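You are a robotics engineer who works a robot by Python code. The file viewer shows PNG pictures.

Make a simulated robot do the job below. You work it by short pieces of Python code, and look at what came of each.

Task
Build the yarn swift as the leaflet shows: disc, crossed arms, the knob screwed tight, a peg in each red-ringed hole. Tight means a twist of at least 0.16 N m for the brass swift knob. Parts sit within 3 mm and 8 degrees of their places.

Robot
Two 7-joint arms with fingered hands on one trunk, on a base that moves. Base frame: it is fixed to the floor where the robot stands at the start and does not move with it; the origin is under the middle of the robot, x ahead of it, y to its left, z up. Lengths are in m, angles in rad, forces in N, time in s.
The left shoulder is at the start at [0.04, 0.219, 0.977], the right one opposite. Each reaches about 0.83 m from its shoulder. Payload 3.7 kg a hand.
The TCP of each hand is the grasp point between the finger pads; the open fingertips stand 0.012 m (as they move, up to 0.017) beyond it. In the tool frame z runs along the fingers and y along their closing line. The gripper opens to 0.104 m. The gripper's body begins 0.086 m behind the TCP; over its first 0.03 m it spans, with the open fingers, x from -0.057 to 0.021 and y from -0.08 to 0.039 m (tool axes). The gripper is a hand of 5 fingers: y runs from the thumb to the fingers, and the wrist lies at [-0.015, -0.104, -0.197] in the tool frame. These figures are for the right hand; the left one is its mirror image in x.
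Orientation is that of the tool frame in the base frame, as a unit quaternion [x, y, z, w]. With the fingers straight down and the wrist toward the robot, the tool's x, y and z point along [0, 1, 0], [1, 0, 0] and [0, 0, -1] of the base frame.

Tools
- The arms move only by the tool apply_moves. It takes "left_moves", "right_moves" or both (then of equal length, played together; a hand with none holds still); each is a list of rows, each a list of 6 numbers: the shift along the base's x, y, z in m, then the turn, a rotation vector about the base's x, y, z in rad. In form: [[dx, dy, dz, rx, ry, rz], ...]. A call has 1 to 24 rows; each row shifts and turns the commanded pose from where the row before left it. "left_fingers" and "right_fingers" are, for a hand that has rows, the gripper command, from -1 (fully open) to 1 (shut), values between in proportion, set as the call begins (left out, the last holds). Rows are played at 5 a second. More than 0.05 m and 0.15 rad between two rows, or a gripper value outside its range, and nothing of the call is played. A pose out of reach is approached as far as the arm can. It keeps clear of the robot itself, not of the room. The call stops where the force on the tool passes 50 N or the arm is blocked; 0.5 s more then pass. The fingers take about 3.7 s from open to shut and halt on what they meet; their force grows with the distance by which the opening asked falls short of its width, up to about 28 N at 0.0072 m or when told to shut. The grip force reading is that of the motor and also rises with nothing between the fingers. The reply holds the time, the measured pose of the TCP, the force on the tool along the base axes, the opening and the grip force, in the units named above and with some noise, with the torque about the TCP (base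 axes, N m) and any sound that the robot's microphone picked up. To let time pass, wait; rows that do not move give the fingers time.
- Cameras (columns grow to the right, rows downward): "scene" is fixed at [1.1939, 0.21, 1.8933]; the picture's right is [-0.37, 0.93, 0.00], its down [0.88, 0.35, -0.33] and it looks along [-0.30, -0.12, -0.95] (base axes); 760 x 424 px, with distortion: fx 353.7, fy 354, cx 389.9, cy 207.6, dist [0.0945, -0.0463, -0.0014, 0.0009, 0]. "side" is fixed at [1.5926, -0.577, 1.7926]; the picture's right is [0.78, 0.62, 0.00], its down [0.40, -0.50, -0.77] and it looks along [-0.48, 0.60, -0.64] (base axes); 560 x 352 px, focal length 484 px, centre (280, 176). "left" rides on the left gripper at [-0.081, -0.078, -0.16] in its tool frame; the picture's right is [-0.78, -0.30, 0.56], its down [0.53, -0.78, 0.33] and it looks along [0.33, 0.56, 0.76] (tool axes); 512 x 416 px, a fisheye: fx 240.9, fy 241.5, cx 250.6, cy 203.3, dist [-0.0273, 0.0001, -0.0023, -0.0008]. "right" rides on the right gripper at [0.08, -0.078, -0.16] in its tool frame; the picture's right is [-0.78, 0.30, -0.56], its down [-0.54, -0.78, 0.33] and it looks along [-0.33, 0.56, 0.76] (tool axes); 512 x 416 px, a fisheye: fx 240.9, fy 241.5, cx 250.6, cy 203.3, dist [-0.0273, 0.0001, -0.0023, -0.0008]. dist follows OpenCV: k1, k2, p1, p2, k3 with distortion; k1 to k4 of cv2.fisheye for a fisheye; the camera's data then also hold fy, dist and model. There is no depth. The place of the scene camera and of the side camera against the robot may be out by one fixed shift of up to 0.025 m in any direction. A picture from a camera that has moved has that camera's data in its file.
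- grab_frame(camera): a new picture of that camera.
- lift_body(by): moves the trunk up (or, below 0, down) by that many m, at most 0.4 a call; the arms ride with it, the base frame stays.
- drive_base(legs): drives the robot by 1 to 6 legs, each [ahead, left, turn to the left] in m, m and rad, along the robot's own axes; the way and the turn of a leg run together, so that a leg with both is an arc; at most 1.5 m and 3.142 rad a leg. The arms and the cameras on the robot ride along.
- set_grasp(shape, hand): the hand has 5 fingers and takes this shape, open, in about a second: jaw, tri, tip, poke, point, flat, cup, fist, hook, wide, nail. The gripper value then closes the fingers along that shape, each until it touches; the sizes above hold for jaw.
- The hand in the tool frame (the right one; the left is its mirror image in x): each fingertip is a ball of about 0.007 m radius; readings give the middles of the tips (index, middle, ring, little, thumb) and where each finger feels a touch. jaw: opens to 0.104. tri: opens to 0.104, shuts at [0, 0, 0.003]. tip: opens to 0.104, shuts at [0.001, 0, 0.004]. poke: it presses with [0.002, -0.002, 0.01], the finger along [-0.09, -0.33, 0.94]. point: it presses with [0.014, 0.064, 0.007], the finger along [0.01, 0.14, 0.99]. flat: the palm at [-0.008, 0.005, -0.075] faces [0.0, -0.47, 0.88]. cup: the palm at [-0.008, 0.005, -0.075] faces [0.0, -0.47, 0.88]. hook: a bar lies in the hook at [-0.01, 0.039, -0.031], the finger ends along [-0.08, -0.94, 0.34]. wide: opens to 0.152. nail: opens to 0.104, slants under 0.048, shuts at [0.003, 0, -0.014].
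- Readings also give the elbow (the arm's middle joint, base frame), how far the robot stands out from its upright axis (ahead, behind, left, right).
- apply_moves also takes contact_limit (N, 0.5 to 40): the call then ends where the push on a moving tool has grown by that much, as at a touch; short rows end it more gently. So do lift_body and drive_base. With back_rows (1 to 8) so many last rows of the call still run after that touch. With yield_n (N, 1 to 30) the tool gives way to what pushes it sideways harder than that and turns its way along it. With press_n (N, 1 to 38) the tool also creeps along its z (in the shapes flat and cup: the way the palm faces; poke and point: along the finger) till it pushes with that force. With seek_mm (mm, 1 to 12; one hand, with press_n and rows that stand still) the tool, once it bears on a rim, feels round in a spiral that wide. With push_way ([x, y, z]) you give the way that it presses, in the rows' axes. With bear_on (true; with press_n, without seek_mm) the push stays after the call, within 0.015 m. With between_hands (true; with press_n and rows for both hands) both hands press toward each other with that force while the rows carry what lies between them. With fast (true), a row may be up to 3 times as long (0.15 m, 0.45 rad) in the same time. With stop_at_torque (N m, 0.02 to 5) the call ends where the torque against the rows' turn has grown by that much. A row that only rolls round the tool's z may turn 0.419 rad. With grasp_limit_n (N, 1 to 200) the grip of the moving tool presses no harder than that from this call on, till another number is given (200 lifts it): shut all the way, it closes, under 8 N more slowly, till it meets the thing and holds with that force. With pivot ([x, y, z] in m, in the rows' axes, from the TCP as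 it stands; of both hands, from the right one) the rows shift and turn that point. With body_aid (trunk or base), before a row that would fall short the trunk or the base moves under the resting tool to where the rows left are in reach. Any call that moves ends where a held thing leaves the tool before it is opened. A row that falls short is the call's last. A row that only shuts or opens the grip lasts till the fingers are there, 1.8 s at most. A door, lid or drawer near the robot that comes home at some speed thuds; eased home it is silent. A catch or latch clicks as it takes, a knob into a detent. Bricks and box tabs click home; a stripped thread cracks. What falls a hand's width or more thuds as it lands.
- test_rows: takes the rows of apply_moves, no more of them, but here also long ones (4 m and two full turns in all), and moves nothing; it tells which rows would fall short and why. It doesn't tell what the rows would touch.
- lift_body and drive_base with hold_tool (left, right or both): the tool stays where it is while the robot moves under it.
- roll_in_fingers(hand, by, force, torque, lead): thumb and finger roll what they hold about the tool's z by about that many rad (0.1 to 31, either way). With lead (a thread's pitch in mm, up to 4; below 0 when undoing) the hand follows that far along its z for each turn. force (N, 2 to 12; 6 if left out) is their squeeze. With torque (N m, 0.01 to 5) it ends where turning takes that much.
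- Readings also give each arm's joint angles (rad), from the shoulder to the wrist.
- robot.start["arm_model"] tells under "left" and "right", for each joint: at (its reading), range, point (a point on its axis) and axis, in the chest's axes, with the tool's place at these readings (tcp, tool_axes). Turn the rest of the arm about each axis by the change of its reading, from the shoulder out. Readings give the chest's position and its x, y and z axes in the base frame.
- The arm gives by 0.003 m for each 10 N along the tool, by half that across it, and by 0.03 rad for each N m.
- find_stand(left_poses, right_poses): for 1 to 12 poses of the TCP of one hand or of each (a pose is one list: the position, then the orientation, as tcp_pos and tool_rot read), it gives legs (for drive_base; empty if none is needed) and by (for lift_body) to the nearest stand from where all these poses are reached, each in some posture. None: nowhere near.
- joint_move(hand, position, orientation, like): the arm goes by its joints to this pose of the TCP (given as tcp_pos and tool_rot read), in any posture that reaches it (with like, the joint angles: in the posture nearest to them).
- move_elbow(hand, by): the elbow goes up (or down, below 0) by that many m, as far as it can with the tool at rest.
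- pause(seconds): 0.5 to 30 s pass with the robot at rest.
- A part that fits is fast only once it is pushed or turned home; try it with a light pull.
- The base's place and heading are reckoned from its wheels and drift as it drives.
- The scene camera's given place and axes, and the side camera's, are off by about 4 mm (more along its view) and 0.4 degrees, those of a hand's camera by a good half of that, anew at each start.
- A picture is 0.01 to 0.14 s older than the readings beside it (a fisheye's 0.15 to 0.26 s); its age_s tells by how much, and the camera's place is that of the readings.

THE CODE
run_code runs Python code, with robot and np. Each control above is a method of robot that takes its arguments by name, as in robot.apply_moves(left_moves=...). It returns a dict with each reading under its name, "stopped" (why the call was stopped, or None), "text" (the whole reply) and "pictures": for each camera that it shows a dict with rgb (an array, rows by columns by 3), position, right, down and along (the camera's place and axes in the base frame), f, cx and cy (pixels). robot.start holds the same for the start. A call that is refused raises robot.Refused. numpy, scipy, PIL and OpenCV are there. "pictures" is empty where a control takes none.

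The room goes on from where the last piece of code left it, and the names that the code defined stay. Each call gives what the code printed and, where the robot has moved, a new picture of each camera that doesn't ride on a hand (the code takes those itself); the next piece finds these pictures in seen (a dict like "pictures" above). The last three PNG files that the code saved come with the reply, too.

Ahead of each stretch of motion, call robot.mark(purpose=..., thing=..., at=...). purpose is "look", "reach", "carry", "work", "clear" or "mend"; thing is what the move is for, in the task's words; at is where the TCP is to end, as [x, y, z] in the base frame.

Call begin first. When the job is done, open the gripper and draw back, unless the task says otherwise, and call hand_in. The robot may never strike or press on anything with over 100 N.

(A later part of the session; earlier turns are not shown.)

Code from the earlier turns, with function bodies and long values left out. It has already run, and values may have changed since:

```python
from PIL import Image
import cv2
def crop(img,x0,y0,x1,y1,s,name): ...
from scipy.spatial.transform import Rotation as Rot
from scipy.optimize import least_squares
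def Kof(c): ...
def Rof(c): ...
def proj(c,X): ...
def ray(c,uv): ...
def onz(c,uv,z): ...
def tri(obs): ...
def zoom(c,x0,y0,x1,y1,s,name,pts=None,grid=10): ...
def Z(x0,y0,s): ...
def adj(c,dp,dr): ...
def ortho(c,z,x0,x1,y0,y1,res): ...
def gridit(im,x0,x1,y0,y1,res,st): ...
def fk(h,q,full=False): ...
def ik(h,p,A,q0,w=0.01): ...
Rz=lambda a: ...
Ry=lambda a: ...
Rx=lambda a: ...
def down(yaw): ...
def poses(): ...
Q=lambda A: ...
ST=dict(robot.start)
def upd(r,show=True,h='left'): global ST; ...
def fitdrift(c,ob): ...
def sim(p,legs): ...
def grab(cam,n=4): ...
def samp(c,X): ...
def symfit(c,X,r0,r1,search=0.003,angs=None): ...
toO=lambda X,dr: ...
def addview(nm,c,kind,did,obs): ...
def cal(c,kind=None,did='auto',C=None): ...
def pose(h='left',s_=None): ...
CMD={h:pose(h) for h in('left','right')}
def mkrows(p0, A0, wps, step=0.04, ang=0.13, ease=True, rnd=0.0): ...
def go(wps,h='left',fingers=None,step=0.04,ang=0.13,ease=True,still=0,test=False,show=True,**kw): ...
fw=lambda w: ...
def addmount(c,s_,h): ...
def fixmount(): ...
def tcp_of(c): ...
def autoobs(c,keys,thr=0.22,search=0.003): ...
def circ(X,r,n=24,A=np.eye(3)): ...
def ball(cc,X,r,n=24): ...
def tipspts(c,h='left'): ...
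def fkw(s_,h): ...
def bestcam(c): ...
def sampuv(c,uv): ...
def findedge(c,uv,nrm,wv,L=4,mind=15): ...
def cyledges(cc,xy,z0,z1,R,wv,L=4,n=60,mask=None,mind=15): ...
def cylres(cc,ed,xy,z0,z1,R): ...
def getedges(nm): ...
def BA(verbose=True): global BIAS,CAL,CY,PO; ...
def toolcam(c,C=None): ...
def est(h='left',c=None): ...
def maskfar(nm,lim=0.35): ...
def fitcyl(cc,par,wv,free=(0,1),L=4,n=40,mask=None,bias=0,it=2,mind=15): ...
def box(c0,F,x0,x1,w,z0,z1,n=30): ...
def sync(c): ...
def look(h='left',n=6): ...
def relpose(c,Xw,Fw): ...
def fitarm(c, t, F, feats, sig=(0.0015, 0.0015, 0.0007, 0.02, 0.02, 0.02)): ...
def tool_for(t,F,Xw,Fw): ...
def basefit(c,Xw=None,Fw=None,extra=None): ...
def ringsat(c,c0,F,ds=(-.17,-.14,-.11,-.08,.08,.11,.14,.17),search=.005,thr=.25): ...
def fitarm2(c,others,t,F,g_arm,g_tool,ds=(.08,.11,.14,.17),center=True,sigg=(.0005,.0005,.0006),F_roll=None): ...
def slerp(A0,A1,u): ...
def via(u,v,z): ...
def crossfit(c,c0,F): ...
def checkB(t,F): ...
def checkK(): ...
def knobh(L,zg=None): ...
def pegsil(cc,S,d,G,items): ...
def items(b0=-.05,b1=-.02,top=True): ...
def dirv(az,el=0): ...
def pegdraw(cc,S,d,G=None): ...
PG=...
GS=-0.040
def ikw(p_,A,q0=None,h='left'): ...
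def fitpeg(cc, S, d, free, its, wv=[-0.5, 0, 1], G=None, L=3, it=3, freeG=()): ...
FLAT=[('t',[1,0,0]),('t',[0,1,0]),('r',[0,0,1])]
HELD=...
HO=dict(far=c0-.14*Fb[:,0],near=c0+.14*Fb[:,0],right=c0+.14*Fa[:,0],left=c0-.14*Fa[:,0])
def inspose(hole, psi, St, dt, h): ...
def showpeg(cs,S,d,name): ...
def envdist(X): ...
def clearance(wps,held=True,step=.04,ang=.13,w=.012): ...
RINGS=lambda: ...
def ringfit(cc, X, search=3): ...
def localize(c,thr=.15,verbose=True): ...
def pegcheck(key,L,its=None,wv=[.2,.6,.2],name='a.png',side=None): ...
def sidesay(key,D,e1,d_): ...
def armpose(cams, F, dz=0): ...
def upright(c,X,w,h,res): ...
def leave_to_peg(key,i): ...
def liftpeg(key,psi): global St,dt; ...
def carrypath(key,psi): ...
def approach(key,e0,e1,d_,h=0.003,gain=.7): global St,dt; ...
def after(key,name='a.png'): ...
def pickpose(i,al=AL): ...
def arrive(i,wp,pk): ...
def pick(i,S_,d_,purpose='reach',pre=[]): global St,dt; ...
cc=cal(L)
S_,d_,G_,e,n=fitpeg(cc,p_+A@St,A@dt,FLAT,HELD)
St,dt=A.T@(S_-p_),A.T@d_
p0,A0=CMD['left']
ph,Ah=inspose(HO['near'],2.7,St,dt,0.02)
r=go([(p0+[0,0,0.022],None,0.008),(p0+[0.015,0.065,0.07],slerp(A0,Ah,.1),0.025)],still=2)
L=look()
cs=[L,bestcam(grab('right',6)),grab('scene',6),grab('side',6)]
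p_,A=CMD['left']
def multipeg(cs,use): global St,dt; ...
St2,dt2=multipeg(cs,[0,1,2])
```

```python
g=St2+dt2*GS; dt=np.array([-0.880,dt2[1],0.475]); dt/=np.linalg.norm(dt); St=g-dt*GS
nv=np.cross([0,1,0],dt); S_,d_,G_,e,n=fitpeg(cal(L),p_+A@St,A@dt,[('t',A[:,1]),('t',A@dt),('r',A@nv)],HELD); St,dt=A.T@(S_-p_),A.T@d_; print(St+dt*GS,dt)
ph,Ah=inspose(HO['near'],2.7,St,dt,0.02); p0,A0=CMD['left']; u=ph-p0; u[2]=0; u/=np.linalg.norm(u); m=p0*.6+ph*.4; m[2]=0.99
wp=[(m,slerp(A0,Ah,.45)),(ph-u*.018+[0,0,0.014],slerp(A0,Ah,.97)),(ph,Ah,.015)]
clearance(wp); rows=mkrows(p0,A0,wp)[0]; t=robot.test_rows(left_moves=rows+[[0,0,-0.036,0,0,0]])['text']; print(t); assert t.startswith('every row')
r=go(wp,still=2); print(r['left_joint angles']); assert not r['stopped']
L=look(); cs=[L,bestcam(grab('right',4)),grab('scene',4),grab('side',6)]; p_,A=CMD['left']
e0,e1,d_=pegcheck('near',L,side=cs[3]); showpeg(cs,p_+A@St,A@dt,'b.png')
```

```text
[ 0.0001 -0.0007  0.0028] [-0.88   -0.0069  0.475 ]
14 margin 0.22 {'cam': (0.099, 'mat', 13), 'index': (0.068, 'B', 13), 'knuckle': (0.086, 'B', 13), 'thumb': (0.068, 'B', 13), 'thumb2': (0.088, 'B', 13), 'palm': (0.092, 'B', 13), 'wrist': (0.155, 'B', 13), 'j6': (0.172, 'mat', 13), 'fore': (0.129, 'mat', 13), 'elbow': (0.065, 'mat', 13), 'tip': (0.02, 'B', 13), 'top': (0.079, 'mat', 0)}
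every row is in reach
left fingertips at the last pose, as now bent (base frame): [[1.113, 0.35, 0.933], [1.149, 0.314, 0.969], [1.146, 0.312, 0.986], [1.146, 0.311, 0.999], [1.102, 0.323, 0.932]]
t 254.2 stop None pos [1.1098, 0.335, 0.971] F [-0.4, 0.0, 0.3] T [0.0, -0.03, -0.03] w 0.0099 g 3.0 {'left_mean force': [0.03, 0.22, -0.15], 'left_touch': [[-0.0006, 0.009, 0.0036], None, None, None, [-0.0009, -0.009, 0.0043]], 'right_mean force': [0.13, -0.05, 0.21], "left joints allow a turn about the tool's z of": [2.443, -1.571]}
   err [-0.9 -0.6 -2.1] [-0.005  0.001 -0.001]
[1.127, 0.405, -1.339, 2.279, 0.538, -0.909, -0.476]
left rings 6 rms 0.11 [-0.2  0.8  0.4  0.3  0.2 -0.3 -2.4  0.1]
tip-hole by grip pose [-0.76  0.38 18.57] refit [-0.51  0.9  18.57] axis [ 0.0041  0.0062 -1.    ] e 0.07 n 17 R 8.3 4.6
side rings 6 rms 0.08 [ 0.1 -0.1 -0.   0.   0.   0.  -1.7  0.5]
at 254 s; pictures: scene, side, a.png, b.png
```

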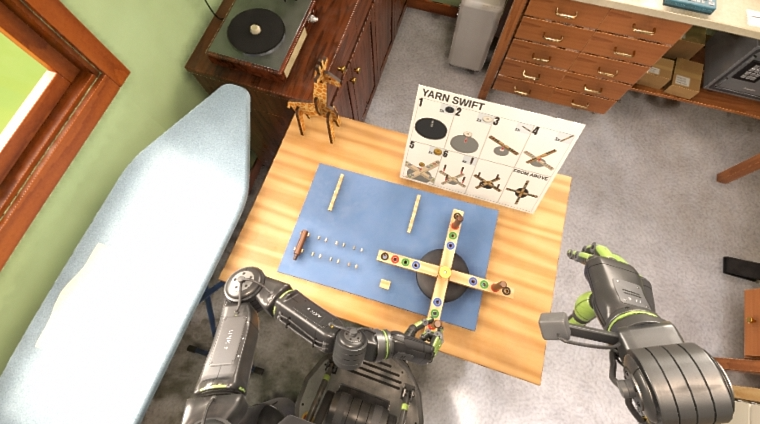

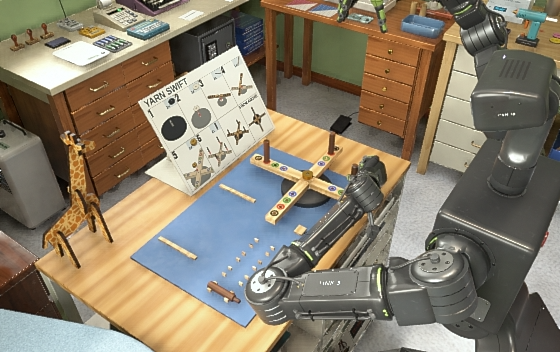

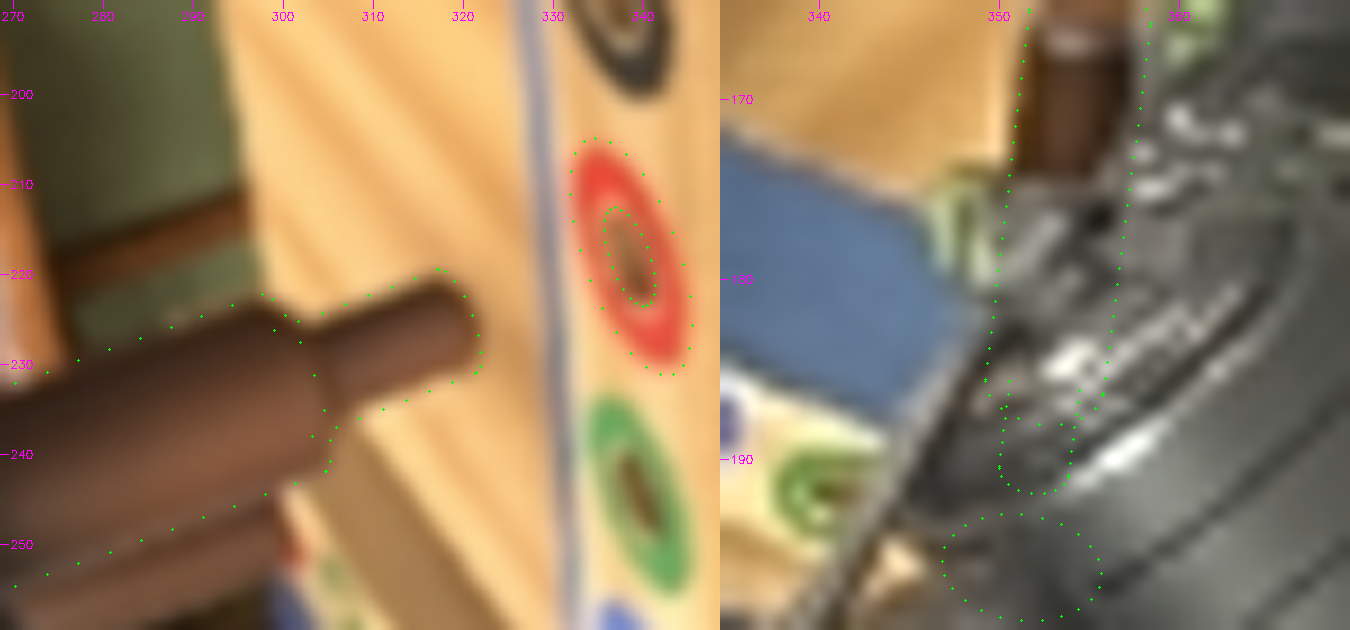

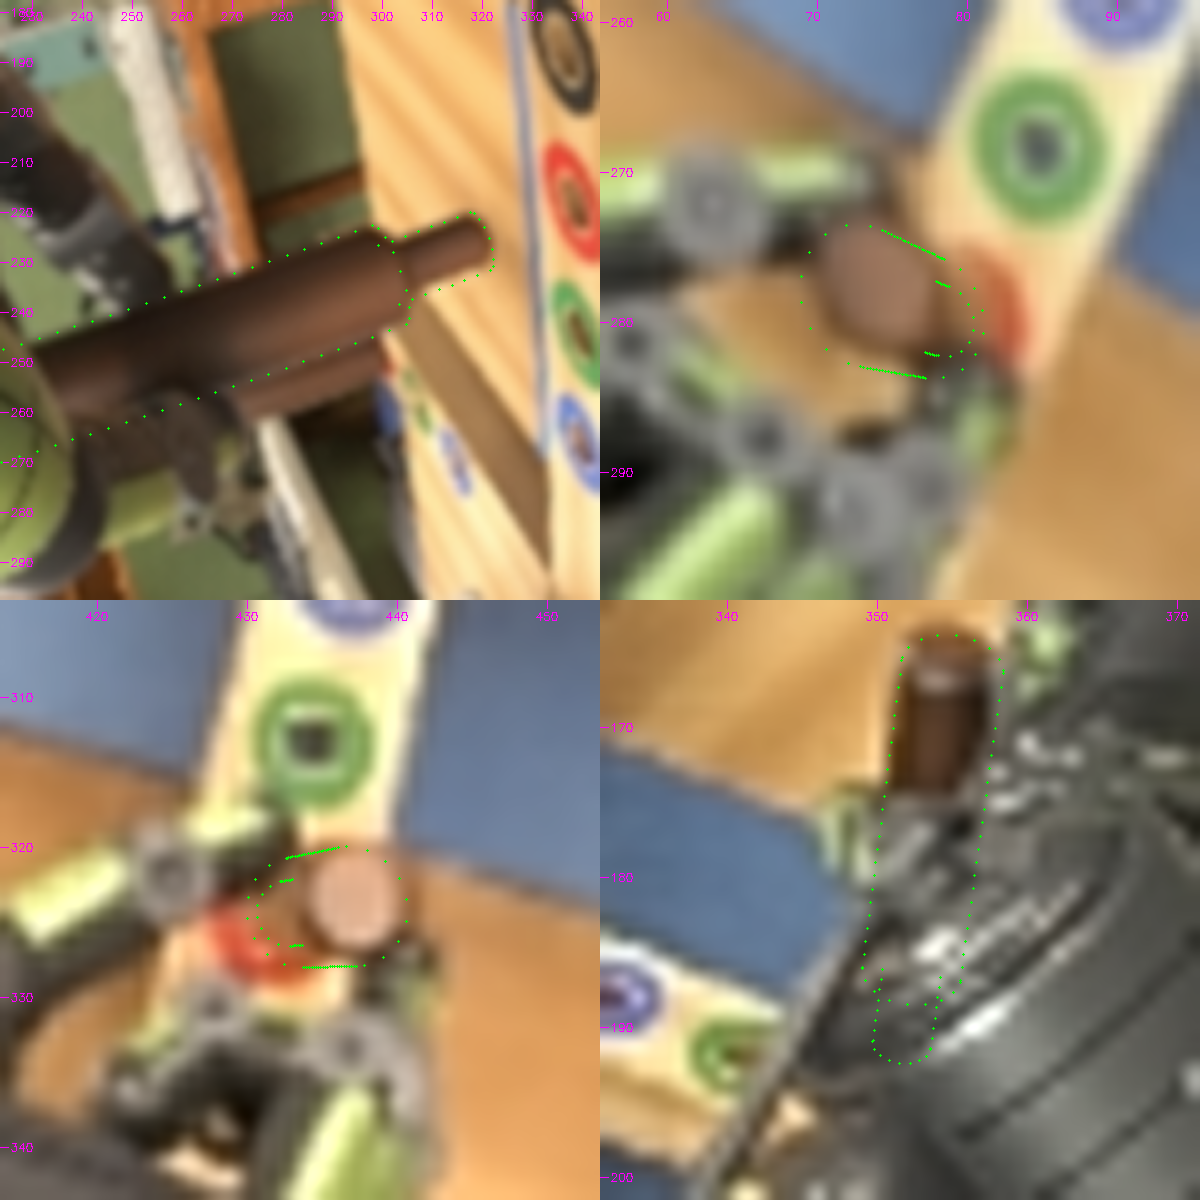

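```python
cc,craw,ho=localize(L); p_,A=tcp_of(craw); T=ho['near']+e1; top=T-d_*(PG['Lt']+.072)
ims=[]
for c in cs[1:3]:
    k,_,h2=localize(c); im=ortho(k,top[2],top[0]-.02,top[0]+.02,top[1]-.02,top[1]+.02,.00008)[:500,:500].copy()
    cv2.circle(im,(250,250),int(.0087/.00008),(0,255,0),1); cv2.circle(im,(250,250),2,(0,255,0),-1); ims.append(im)
    uv,cs_,X=symfit(k,top,.003,.0095,.003); print(c['cam'],cs_,(X-top)*1e3)
# the same for the two seated pegs, as a check of the method
for key in('far','right'):
    for c in cs[1:3]:
        k,_,h2=localize(c,verbose=False); t_=h2[key]+[0,0,.0725]; uv,cs_,X=symfit(k,t_,.003,.0095,.003); print(key,c['cam'],cs_,(X-t_)*1e3)
Image.fromarray(np.hstack(ims)).save('a.png')
```

```text
left rings 6 rms 0.11 [-0.2  0.8  0.4  0.3  0.2 -0.3 -2.4  0.1]
right rings 11 rms 0.10 [ 0.9 -0.2  0.  -0.4 -1.5  0.2 -3.3 -0.1]
right 0.6421194672584534 [-0.9904  0.4805  0.    ]
scene rings 9 rms 0.07 [ 0.   0.4 -0.2  0.  -0.  -0.  -1.3  0.1]
scene 0.34568655490875244 [-0.5602  0.1203  0.    ]
far right 0.7203002572059631 [-3.3777 -0.5137  0.    ]
far scene 0.5808216333389282 [ 0.9263 -1.3612  0.    ]
right right 0.8271712064743042 [-4.1187  1.8478  0.    ]
right scene 0.6539692282676697 [ 0.9744 -0.3532  0.    ]
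at 254 s; pictures: a.png
```

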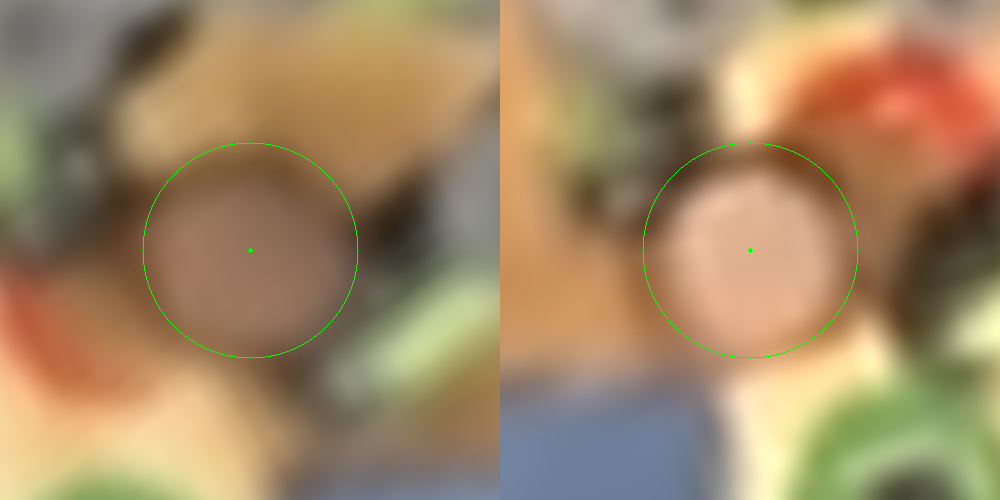

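```python
e0,e1,d_=approach('near',e0,e1,d_,gain=0.3)
```

```text
t 255.2 stop None pos [1.1104, 0.3335, 0.9565] F [0.1, 0.3, -0.4] T [0.01, 0.0, 0.0] w 0.0099 g 2.9 {'left_mean force': [-0.18, 0.11, -0.06], 'left_touch': [[-0.0017, 0.0087, 0.0047], None, None, None, [-0.0013, -0.0085, 0.0037]], 'right_mean force': [-0.34, 0.19, 0.07], "left joints allow a turn about the tool's z of": [2.443, -1.396]}
   err [-0.3 -0.6  0.9] [ 0.    -0.004 -0.002]
left rings 2 rms 0.03 [ 0.7  1.1 -0.6 -0.1 -0.3 -0.6 -4.  -0.1]
tip-hole by grip pose [ 0.88 -0.49  3.31] refit [ 0.87 -0.5   3.31] axis [ 0.006   0.008  -0.9999] e 0.07 n 15 R 8.5 4.6
side rings 6 rms 0.08 [ 0.1 -0.1 -0.   0.   0.   0.  -1.6  0.5]
at 255 s; pictures: scene, side, a.png
```

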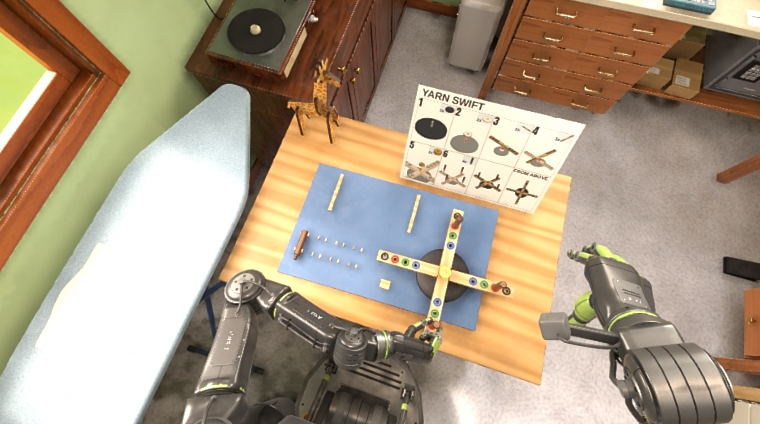

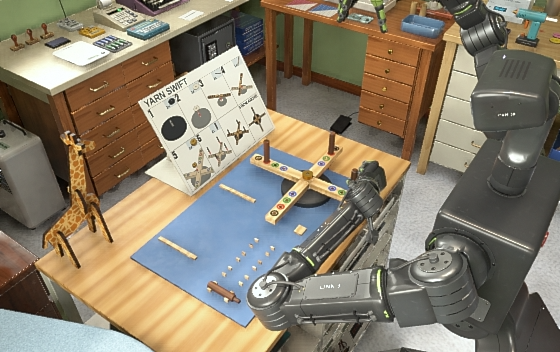

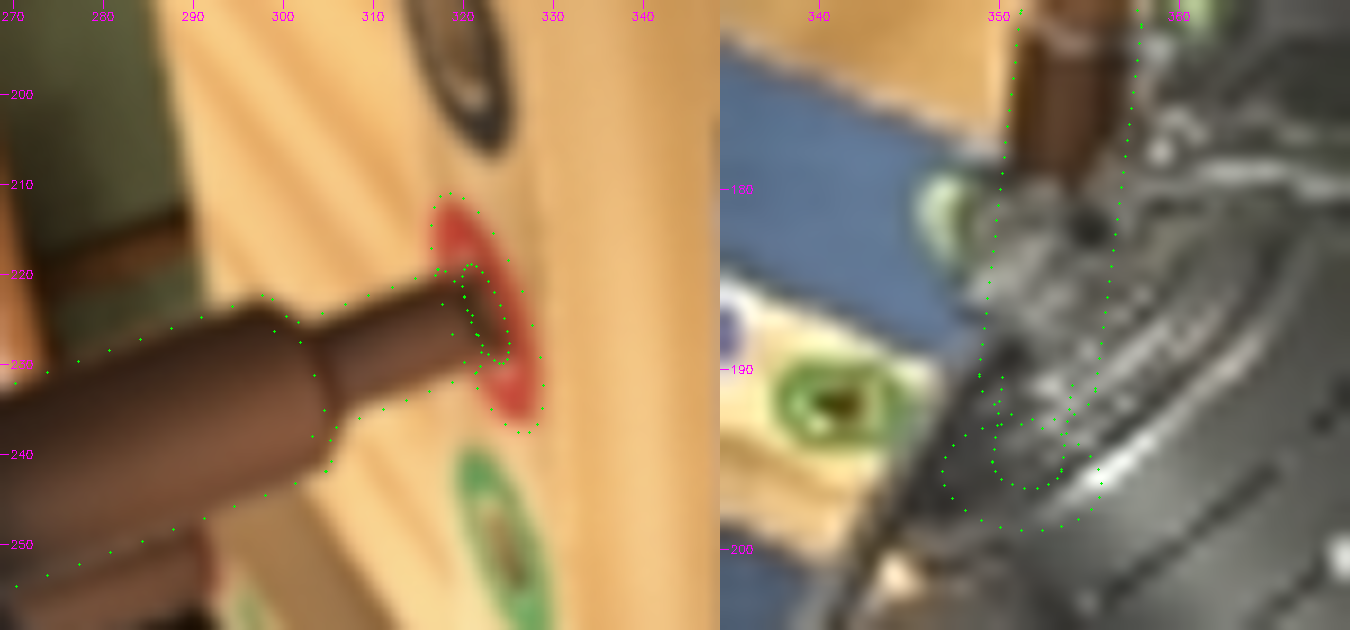

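```python
p_,A=CMD['left']; print('kin',np.round((p_+A@(St+dt*PG['Lt'])-HO['near'])*1e3,2), A@dt)
L=look(); R_=bestcam(grab('right',6)); S=grab('scene',6); D=grab('side',6)
e=pegcheck('near',L)
p_,A=CMD['left']; print('kin',np.round((p_+A@(St+dt*PG['Lt'])-HO['near'])*1e3,2))
showpeg([L,R_,S,D],p_+A@St,A@dt,'b.png')
Image.fromarray(upright(L,HO['near']+[0,0,.008],.04,.03,.0001)).save('c.png')
```

```text
kin [ 0.07 -2.26  4.01] [ 0.0021  0.0005 -1.    ]
left rings 2 rms 0.03 [ 0.7  1.1 -0.6 -0.1 -0.3 -0.6 -3.9 -0.1]
tip-hole by grip pose [ 0.89 -0.5   3.32] refit [ 0.89 -0.5   3.32] axis [ 0.0062  0.0085 -0.9999] e 0.09 n 15 R 8.5 4.6
kin [ 0.07 -2.26  4.01]
at 255 s; pictures: a.png, b.png, c.png
```

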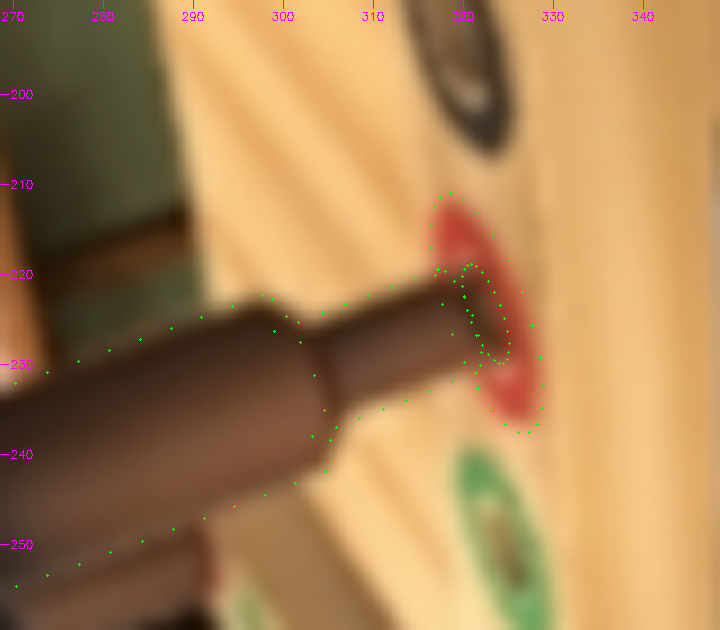

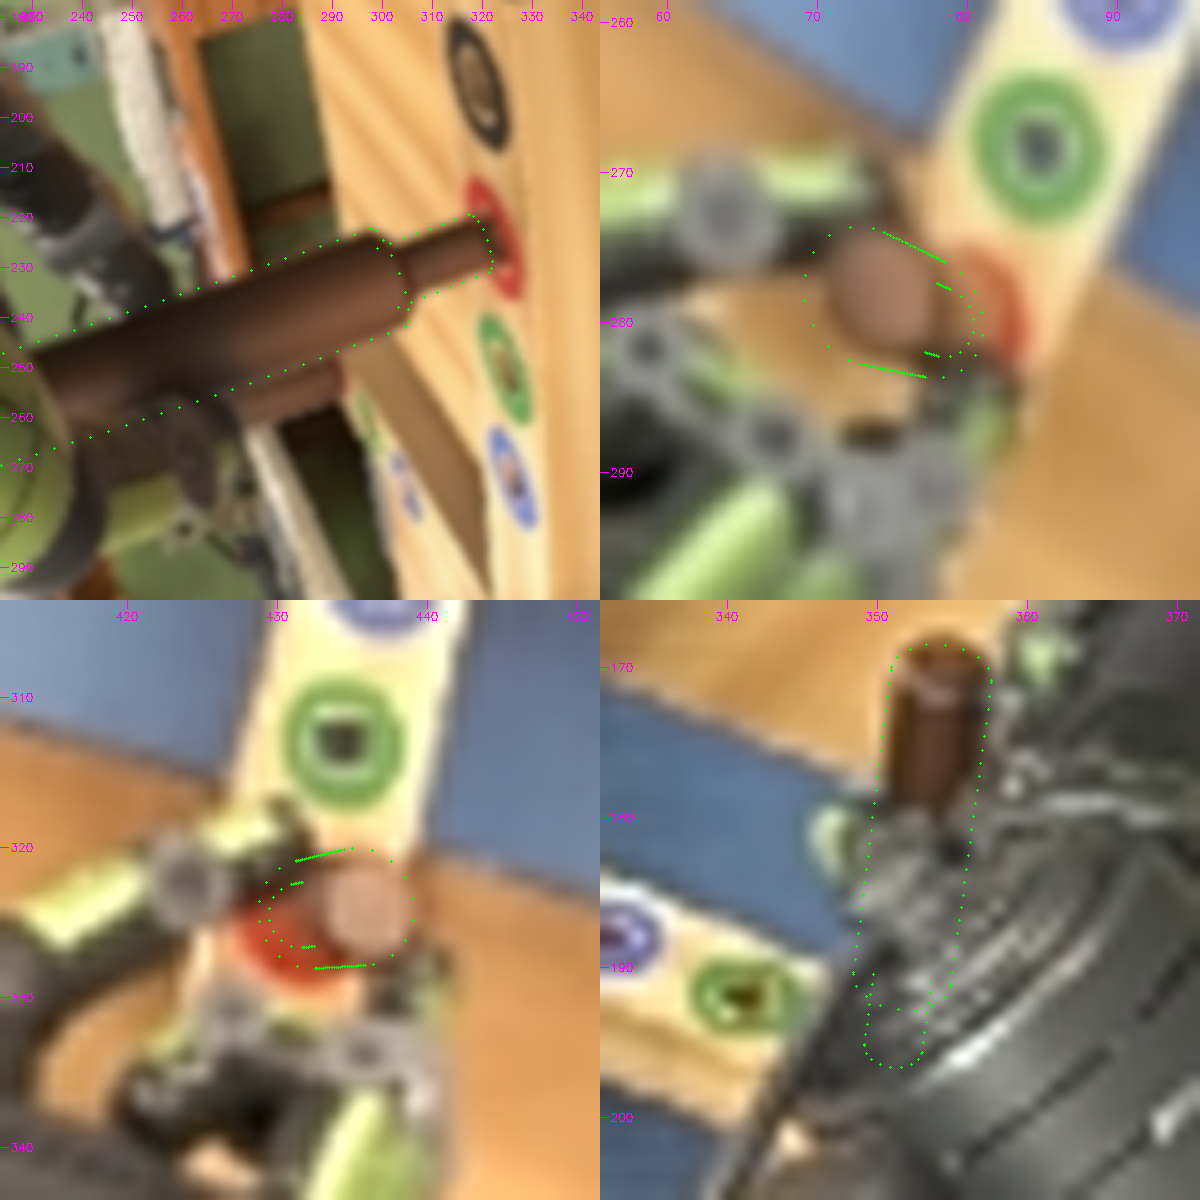

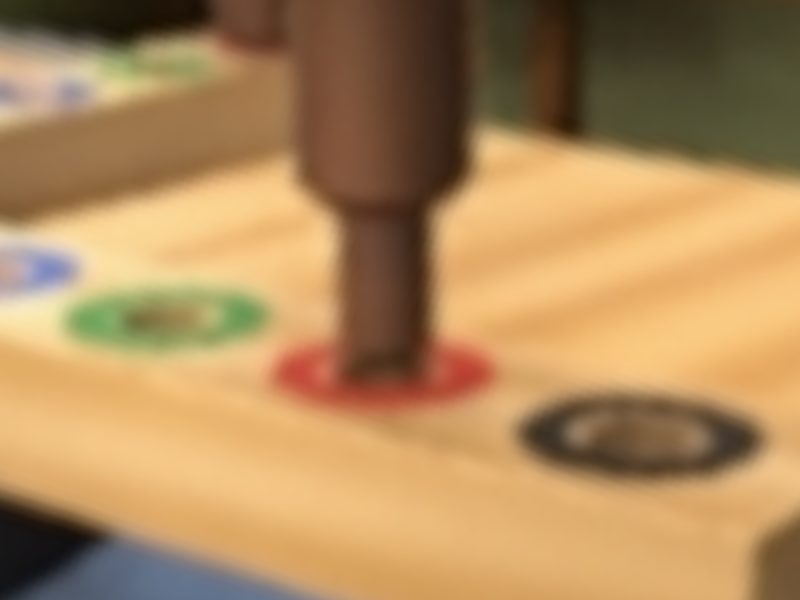

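```python
p0,A0=CMD['left']; p0=p0+[-.0007,.0006,0]
robot.mark(purpose='work',thing='peg',at=list(map(float,p0+[0,0,-.019])))
r=go([(p0+[0,0,-.001],None,.0015),(p0+[0,0,-.009],None,.002)],ease=False,still=1,contact_limit=2.5)
dep=after('near')
```

```text
t 256.6 stop None pos [1.1099, 0.3352, 0.9468] F [0.3, 0.8, -0.1] T [0.02, 0.02, 0.02] w 0.0099 g 3.1 {'left_touch': [[-0.0006, 0.0093, 0.0048], None, None, None, [-0.0011, -0.0088, 0.0044]], "left joints allow a turn about the tool's z of": [2.443, -1.396]}
   err [ 0.2  1.6 -1.3] [-0.     0.     0.001]
tip-hole [ 0.   0.4 -5.8] arm [  0.1  -0.4   0.9   7.6 -11.6]
at 257 s; pictures: scene, side, a.png
```

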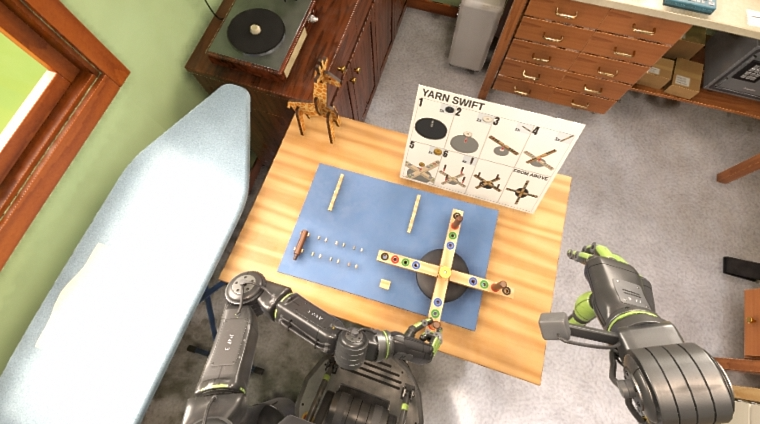

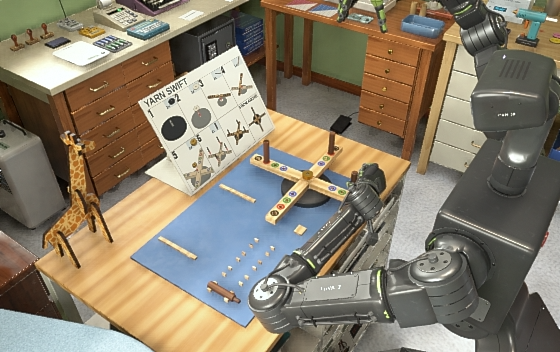

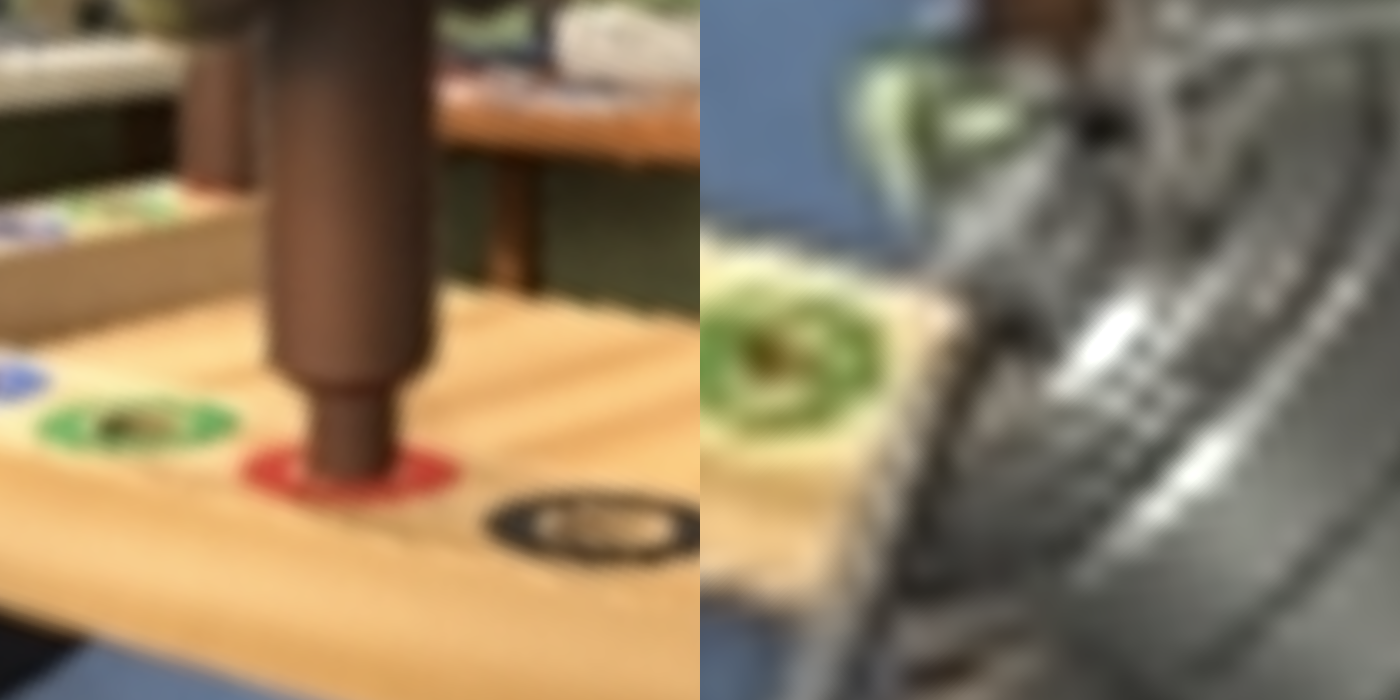

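```python
p0,A0=CMD['left']
r=go([(p0+[0,-.0003,-.0095],None,.0025)],ease=False,still=1,contact_limit=3)
dep=after('near')
```

```text
t 257.8 stop None pos [1.11, 0.334, 0.938] F [0.3, 0.0, 1.3] T [-0.02, 0.01, 0.03] w 0.0099 g 2.7 {'left_touch': [[-0.001, 0.0088, 0.0041], None, None, None, [-0.0006, -0.0089, 0.0041]], "left joints allow a turn about the tool's z of": [2.269, -1.396]}
   err [-0.4 -1.3  0.2] [-0.003  0.001 -0.   ]
tip-hole [ -0.2  -1.6 -14.9] arm [-0.  -0.4  0.3  3.8 -3.4]
at 258 s; pictures: scene, side, a.png
```

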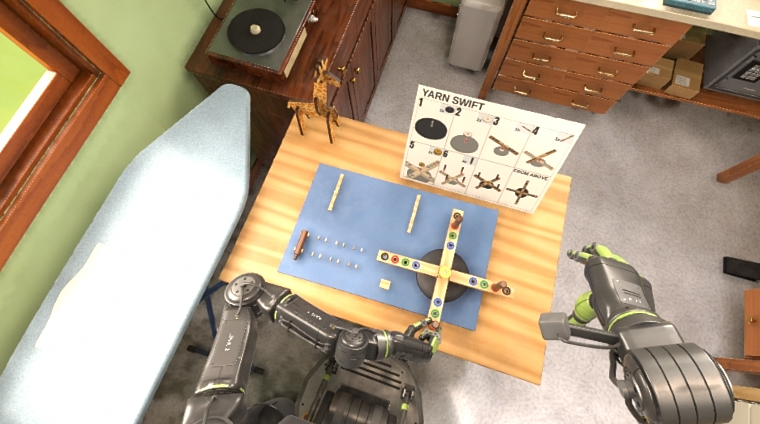

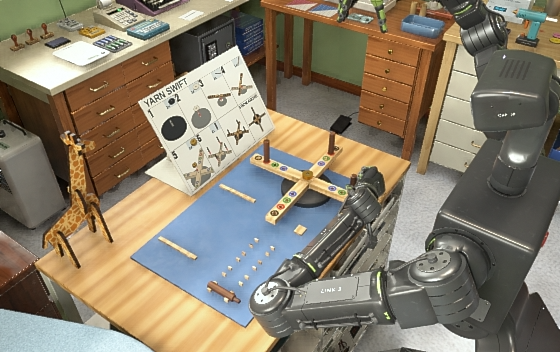

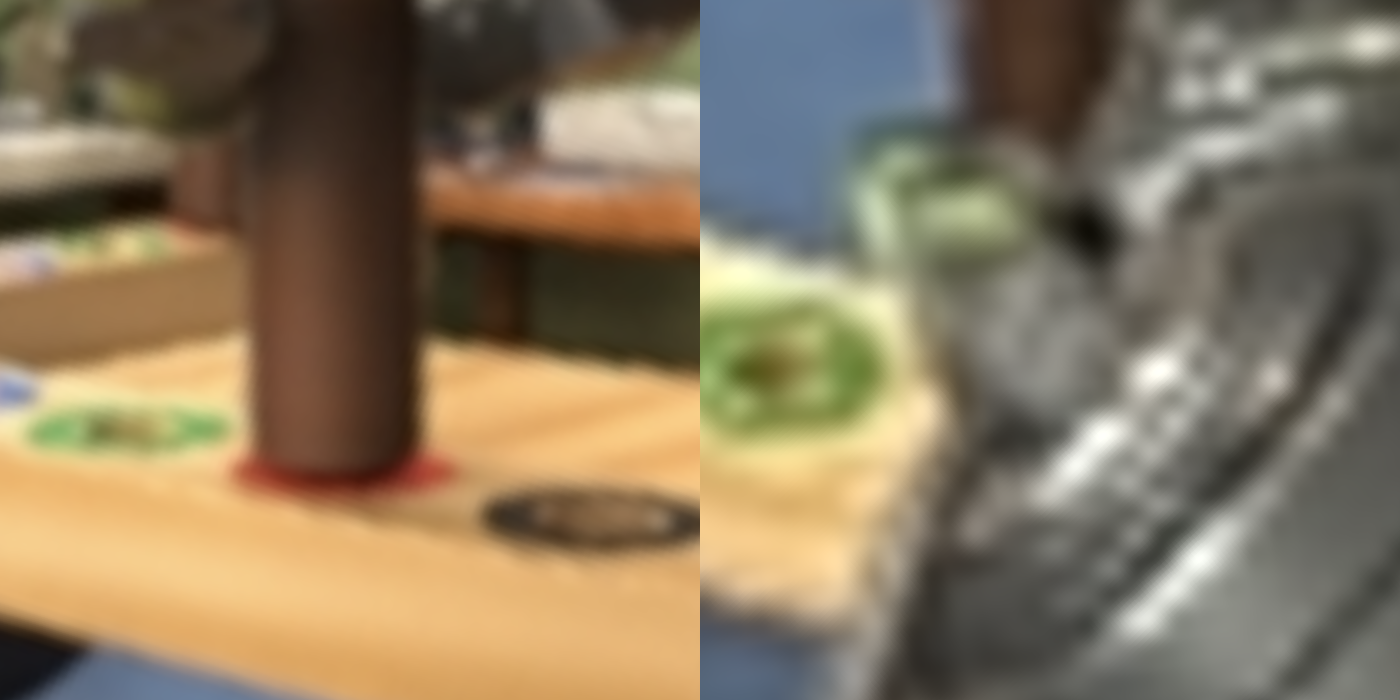

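```python
wp,pk=leave_to_peg('near',0)
L=look(); Image.fromarray(upright(L,HO['near']+[0,0,.03],.06,.05,.00015)).save('a.png')
```

```text
t 259.3 stop None pos [1.11, 0.3341, 0.9379] F [-0.1, 0.5, 1.0] T [-0.01, -0.02, -0.01] w 0.0319 g 0.1 {'left_mean force': [0.0, 0.01, -0.14], 'right_mean force': [0.0, 0.03, 0.23], "left joints allow a turn about the tool's z of": [2.269, -1.396]}
17 margin 0.15 {'cam': (0.071, 'mat', 0), 'index': (0.006, 'peg near', 0), 'knuckle': (0.035, 'peg near', 0), 'thumb': (0.008, 'peg near', 0), 'thumb2': (0.043, 'peg near', 0), 'palm': (0.033, 'peg near', 0), 'wrist': (0.113, 'peg near', 0), 'j6': (0.144, 'mat', 0), 'fore': (0.102, 'mat', 0), 'elbow': (0.04, 'mat', 0)}
17 every row is in reach
left fingertips at the last pose, as now bent (base frame): [[1.007, -0.065, 0.884], [0.976, -0.093, 0.926], [0.959, -0.098, 0.925], [0.946, -0.1, 0.925], [1.009, -0.115, 0.885]]
at 259 s; pictures: scene, side, a.png
```

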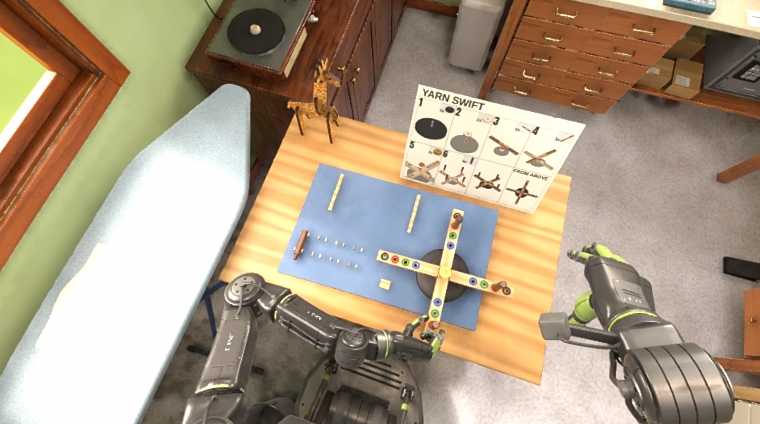

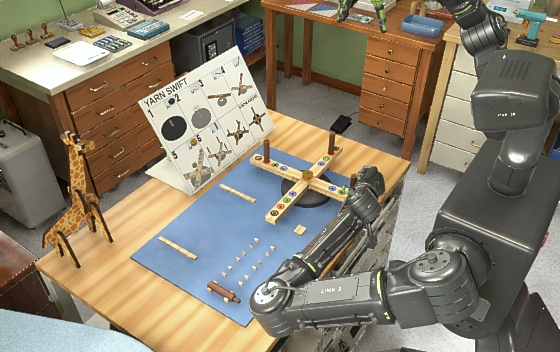

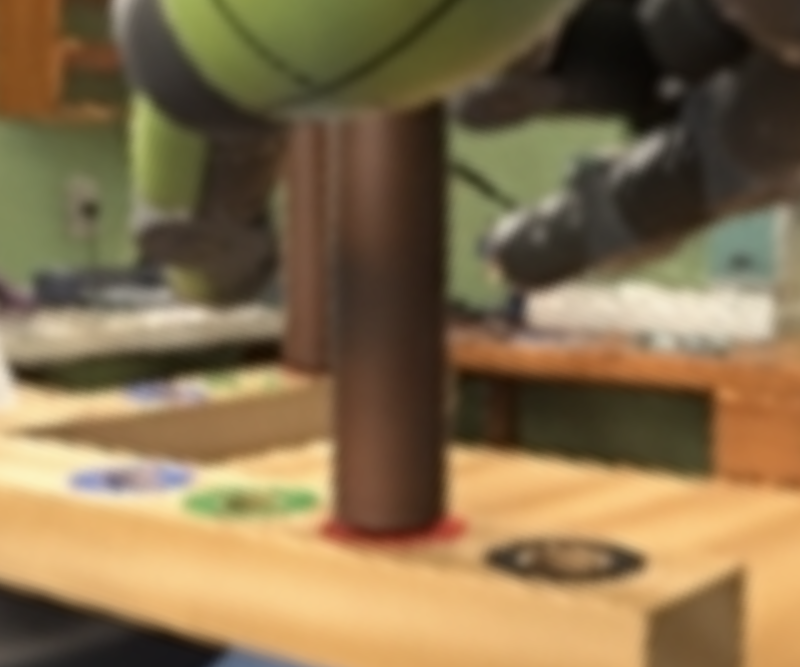

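```python
S_,d_=arrive(0,wp,pk)
```

```text
t 263.9 stop None pos [1.0078, -0.0896, 0.8873] F [0.4, -0.6, 0.6] T [0.0, 0.0, 0.0] w 0.0319 g 0.1 {'left_mean force': [-0.11, -0.05, 0.14], 'right_mean force': [-0.02, 0.21, -0.06], "left joints allow a turn about the tool's z of": [0.175, -3.665]}
   err [ 1.3  0.7 -1.6] [ 0.002 -0.    -0.001]
[1.323, 0.684, -1.234, 0.773, 2.039, -1.881, -1.201]
[ 0.  -0.6  0.9  0.  -1.4] [ 0.2 -0.3  0.5 -1.4 -1.3]
[ 1.047  -0.0891  0.8582] [0.9989 0.047  0.    ] 0.2144844465886479 31
at 264 s; pictures: scene, side, a.png
```

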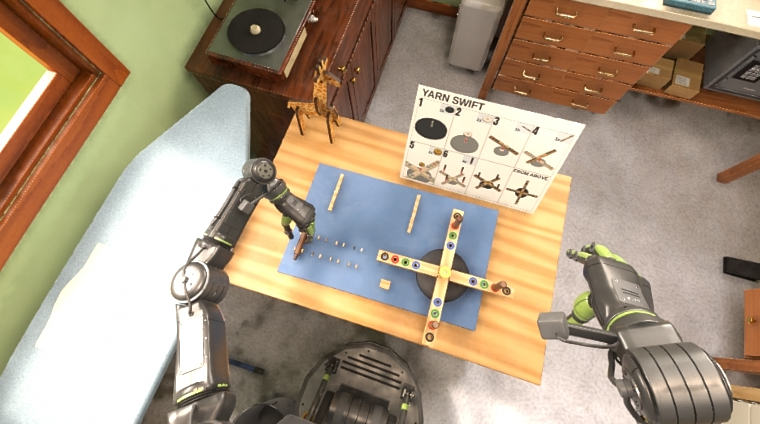

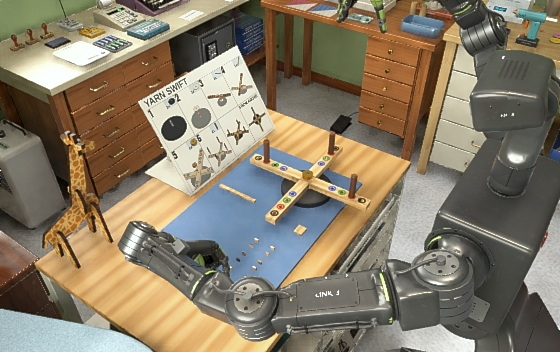

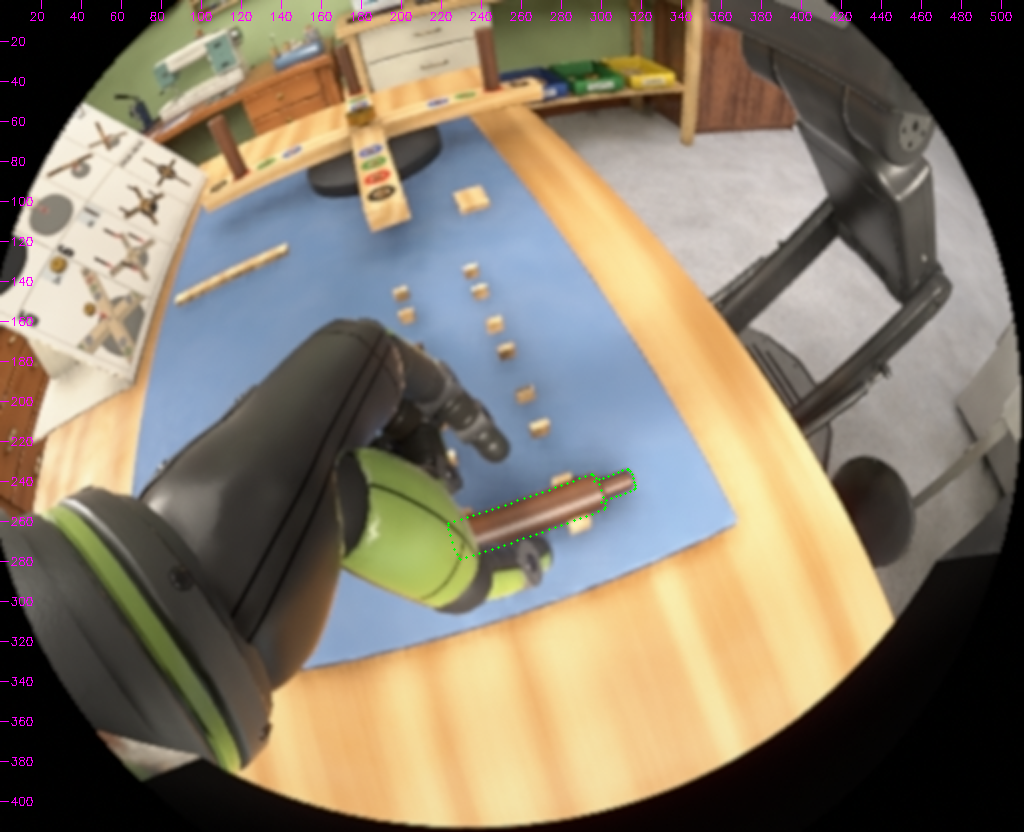

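```python
try:
    pick(0,S_,d_)
except AssertionError as ex:
    import traceback; traceback.print_exc()
print(ST['left_tcp_pos'],ST['left_grip_width'],ST['left_grip_force'],ST.get('left_touch'))
L=look(); p_,A=CMD['left']; zoom(L,190,170,350,310,6,'a.png',pts=pegdraw(cal(L),p_+A@St,A@dt));
```

```text
t 265.2 stop None pos [1.0072, -0.0881, 0.861] F [-0.8, -0.5, 2.1] T [-0.07, 0.02, 0.02] w 0.0296 g 0.1 {'left_touch': [None, None, None, None, [0.0052, -0.0252, 0.0121]], "left joints allow a turn about the tool's z of": [0.175, -3.665]}
   err [1.9 2.2 0.3] [ 0.001 -0.     0.005]
fit 0.11842902176156156 23 dlt [ 0.0001 -0.0015 -0.0009]
t 266.1 stop None pos [1.0058, -0.0898, 0.8609] F [-0.4, 0.2, 1.6] T [0.01, 0.03, 0.0] w 0.0308 g 0.0 {'left_touch': [None, None, None, None, [0.0049, -0.0239, 0.0107]], "left joints allow a turn about the tool's z of": [0.175, -3.665]}
t 266.7 stop None pos [1.0055, -0.0895, 0.8609] F [0.7, 0.6, 2.7] T [-0.05, -0.03, 0.02] w 0.0309 g 0.0 {'left_touch': [None, None, None, None, [0.0059, -0.0241, 0.0105]], "left joints allow a turn about the tool's z of": [0.175, -3.665]}
t 268.8 stop None pos [1.0053, -0.0901, 0.8612] F [0.2, -1.5, 4.3] T [-0.07, 0.03, -0.01] w 0.0103 g 4.3 {'left_mean force': [-0.05, -1.5, 3.78], 'left_touch': [[-0.0007, 0.0092, 0.0042], None, None, None, [0.002, -0.0114, 0.0066]], 'right_mean force': [0.02, 0.03, -0.04], "left joints allow a turn about the tool's z of": [0.175, -3.665]}
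[[0.0004, 0.0128, 0.0033], [0.0088, -0.0024, -0.0522], [0.0249, -0.0072, -0.0616], [0.036, -0.0081, -0.0678], [-0.0009, -0.0153, 0.0039]] [1.286, 0.648, -1.234, 0.698, 2.007, -1.864, -1.267]
grip point in tool [-0.0013 -0.0006  0.0034] [-0.8829  0.0012  0.4696] 0.13584250903571368 23
Traceback (most recent call last):
  File "code98", line 2, in <module>
    pick(0,S_,d_)
    ~~~~^^^^^^^^^
  File "code85", line 19, in pick
    assert .008<r['left_grip_width']<.013 and r['left_grip_force']>2.3 and r['left_tcp_pos'][2]<0.8612
           ^^^^^^^^^^^^^^^^^^^^^^^^^^^^^^^^^^^^^^^^^^^^^^^^^^^^^^^^^^^^^^^^^^^^^^^^^^^^^^^^^^^^^^^^^^^
AssertionError
[1.0053, -0.0901, 0.8612] 0.0103 4.3 [[-0.0007, 0.0092, 0.0042], None, None, None, [0.002, -0.0114, 0.0066]]
at 269 s; pictures: scene, side, a.png
```

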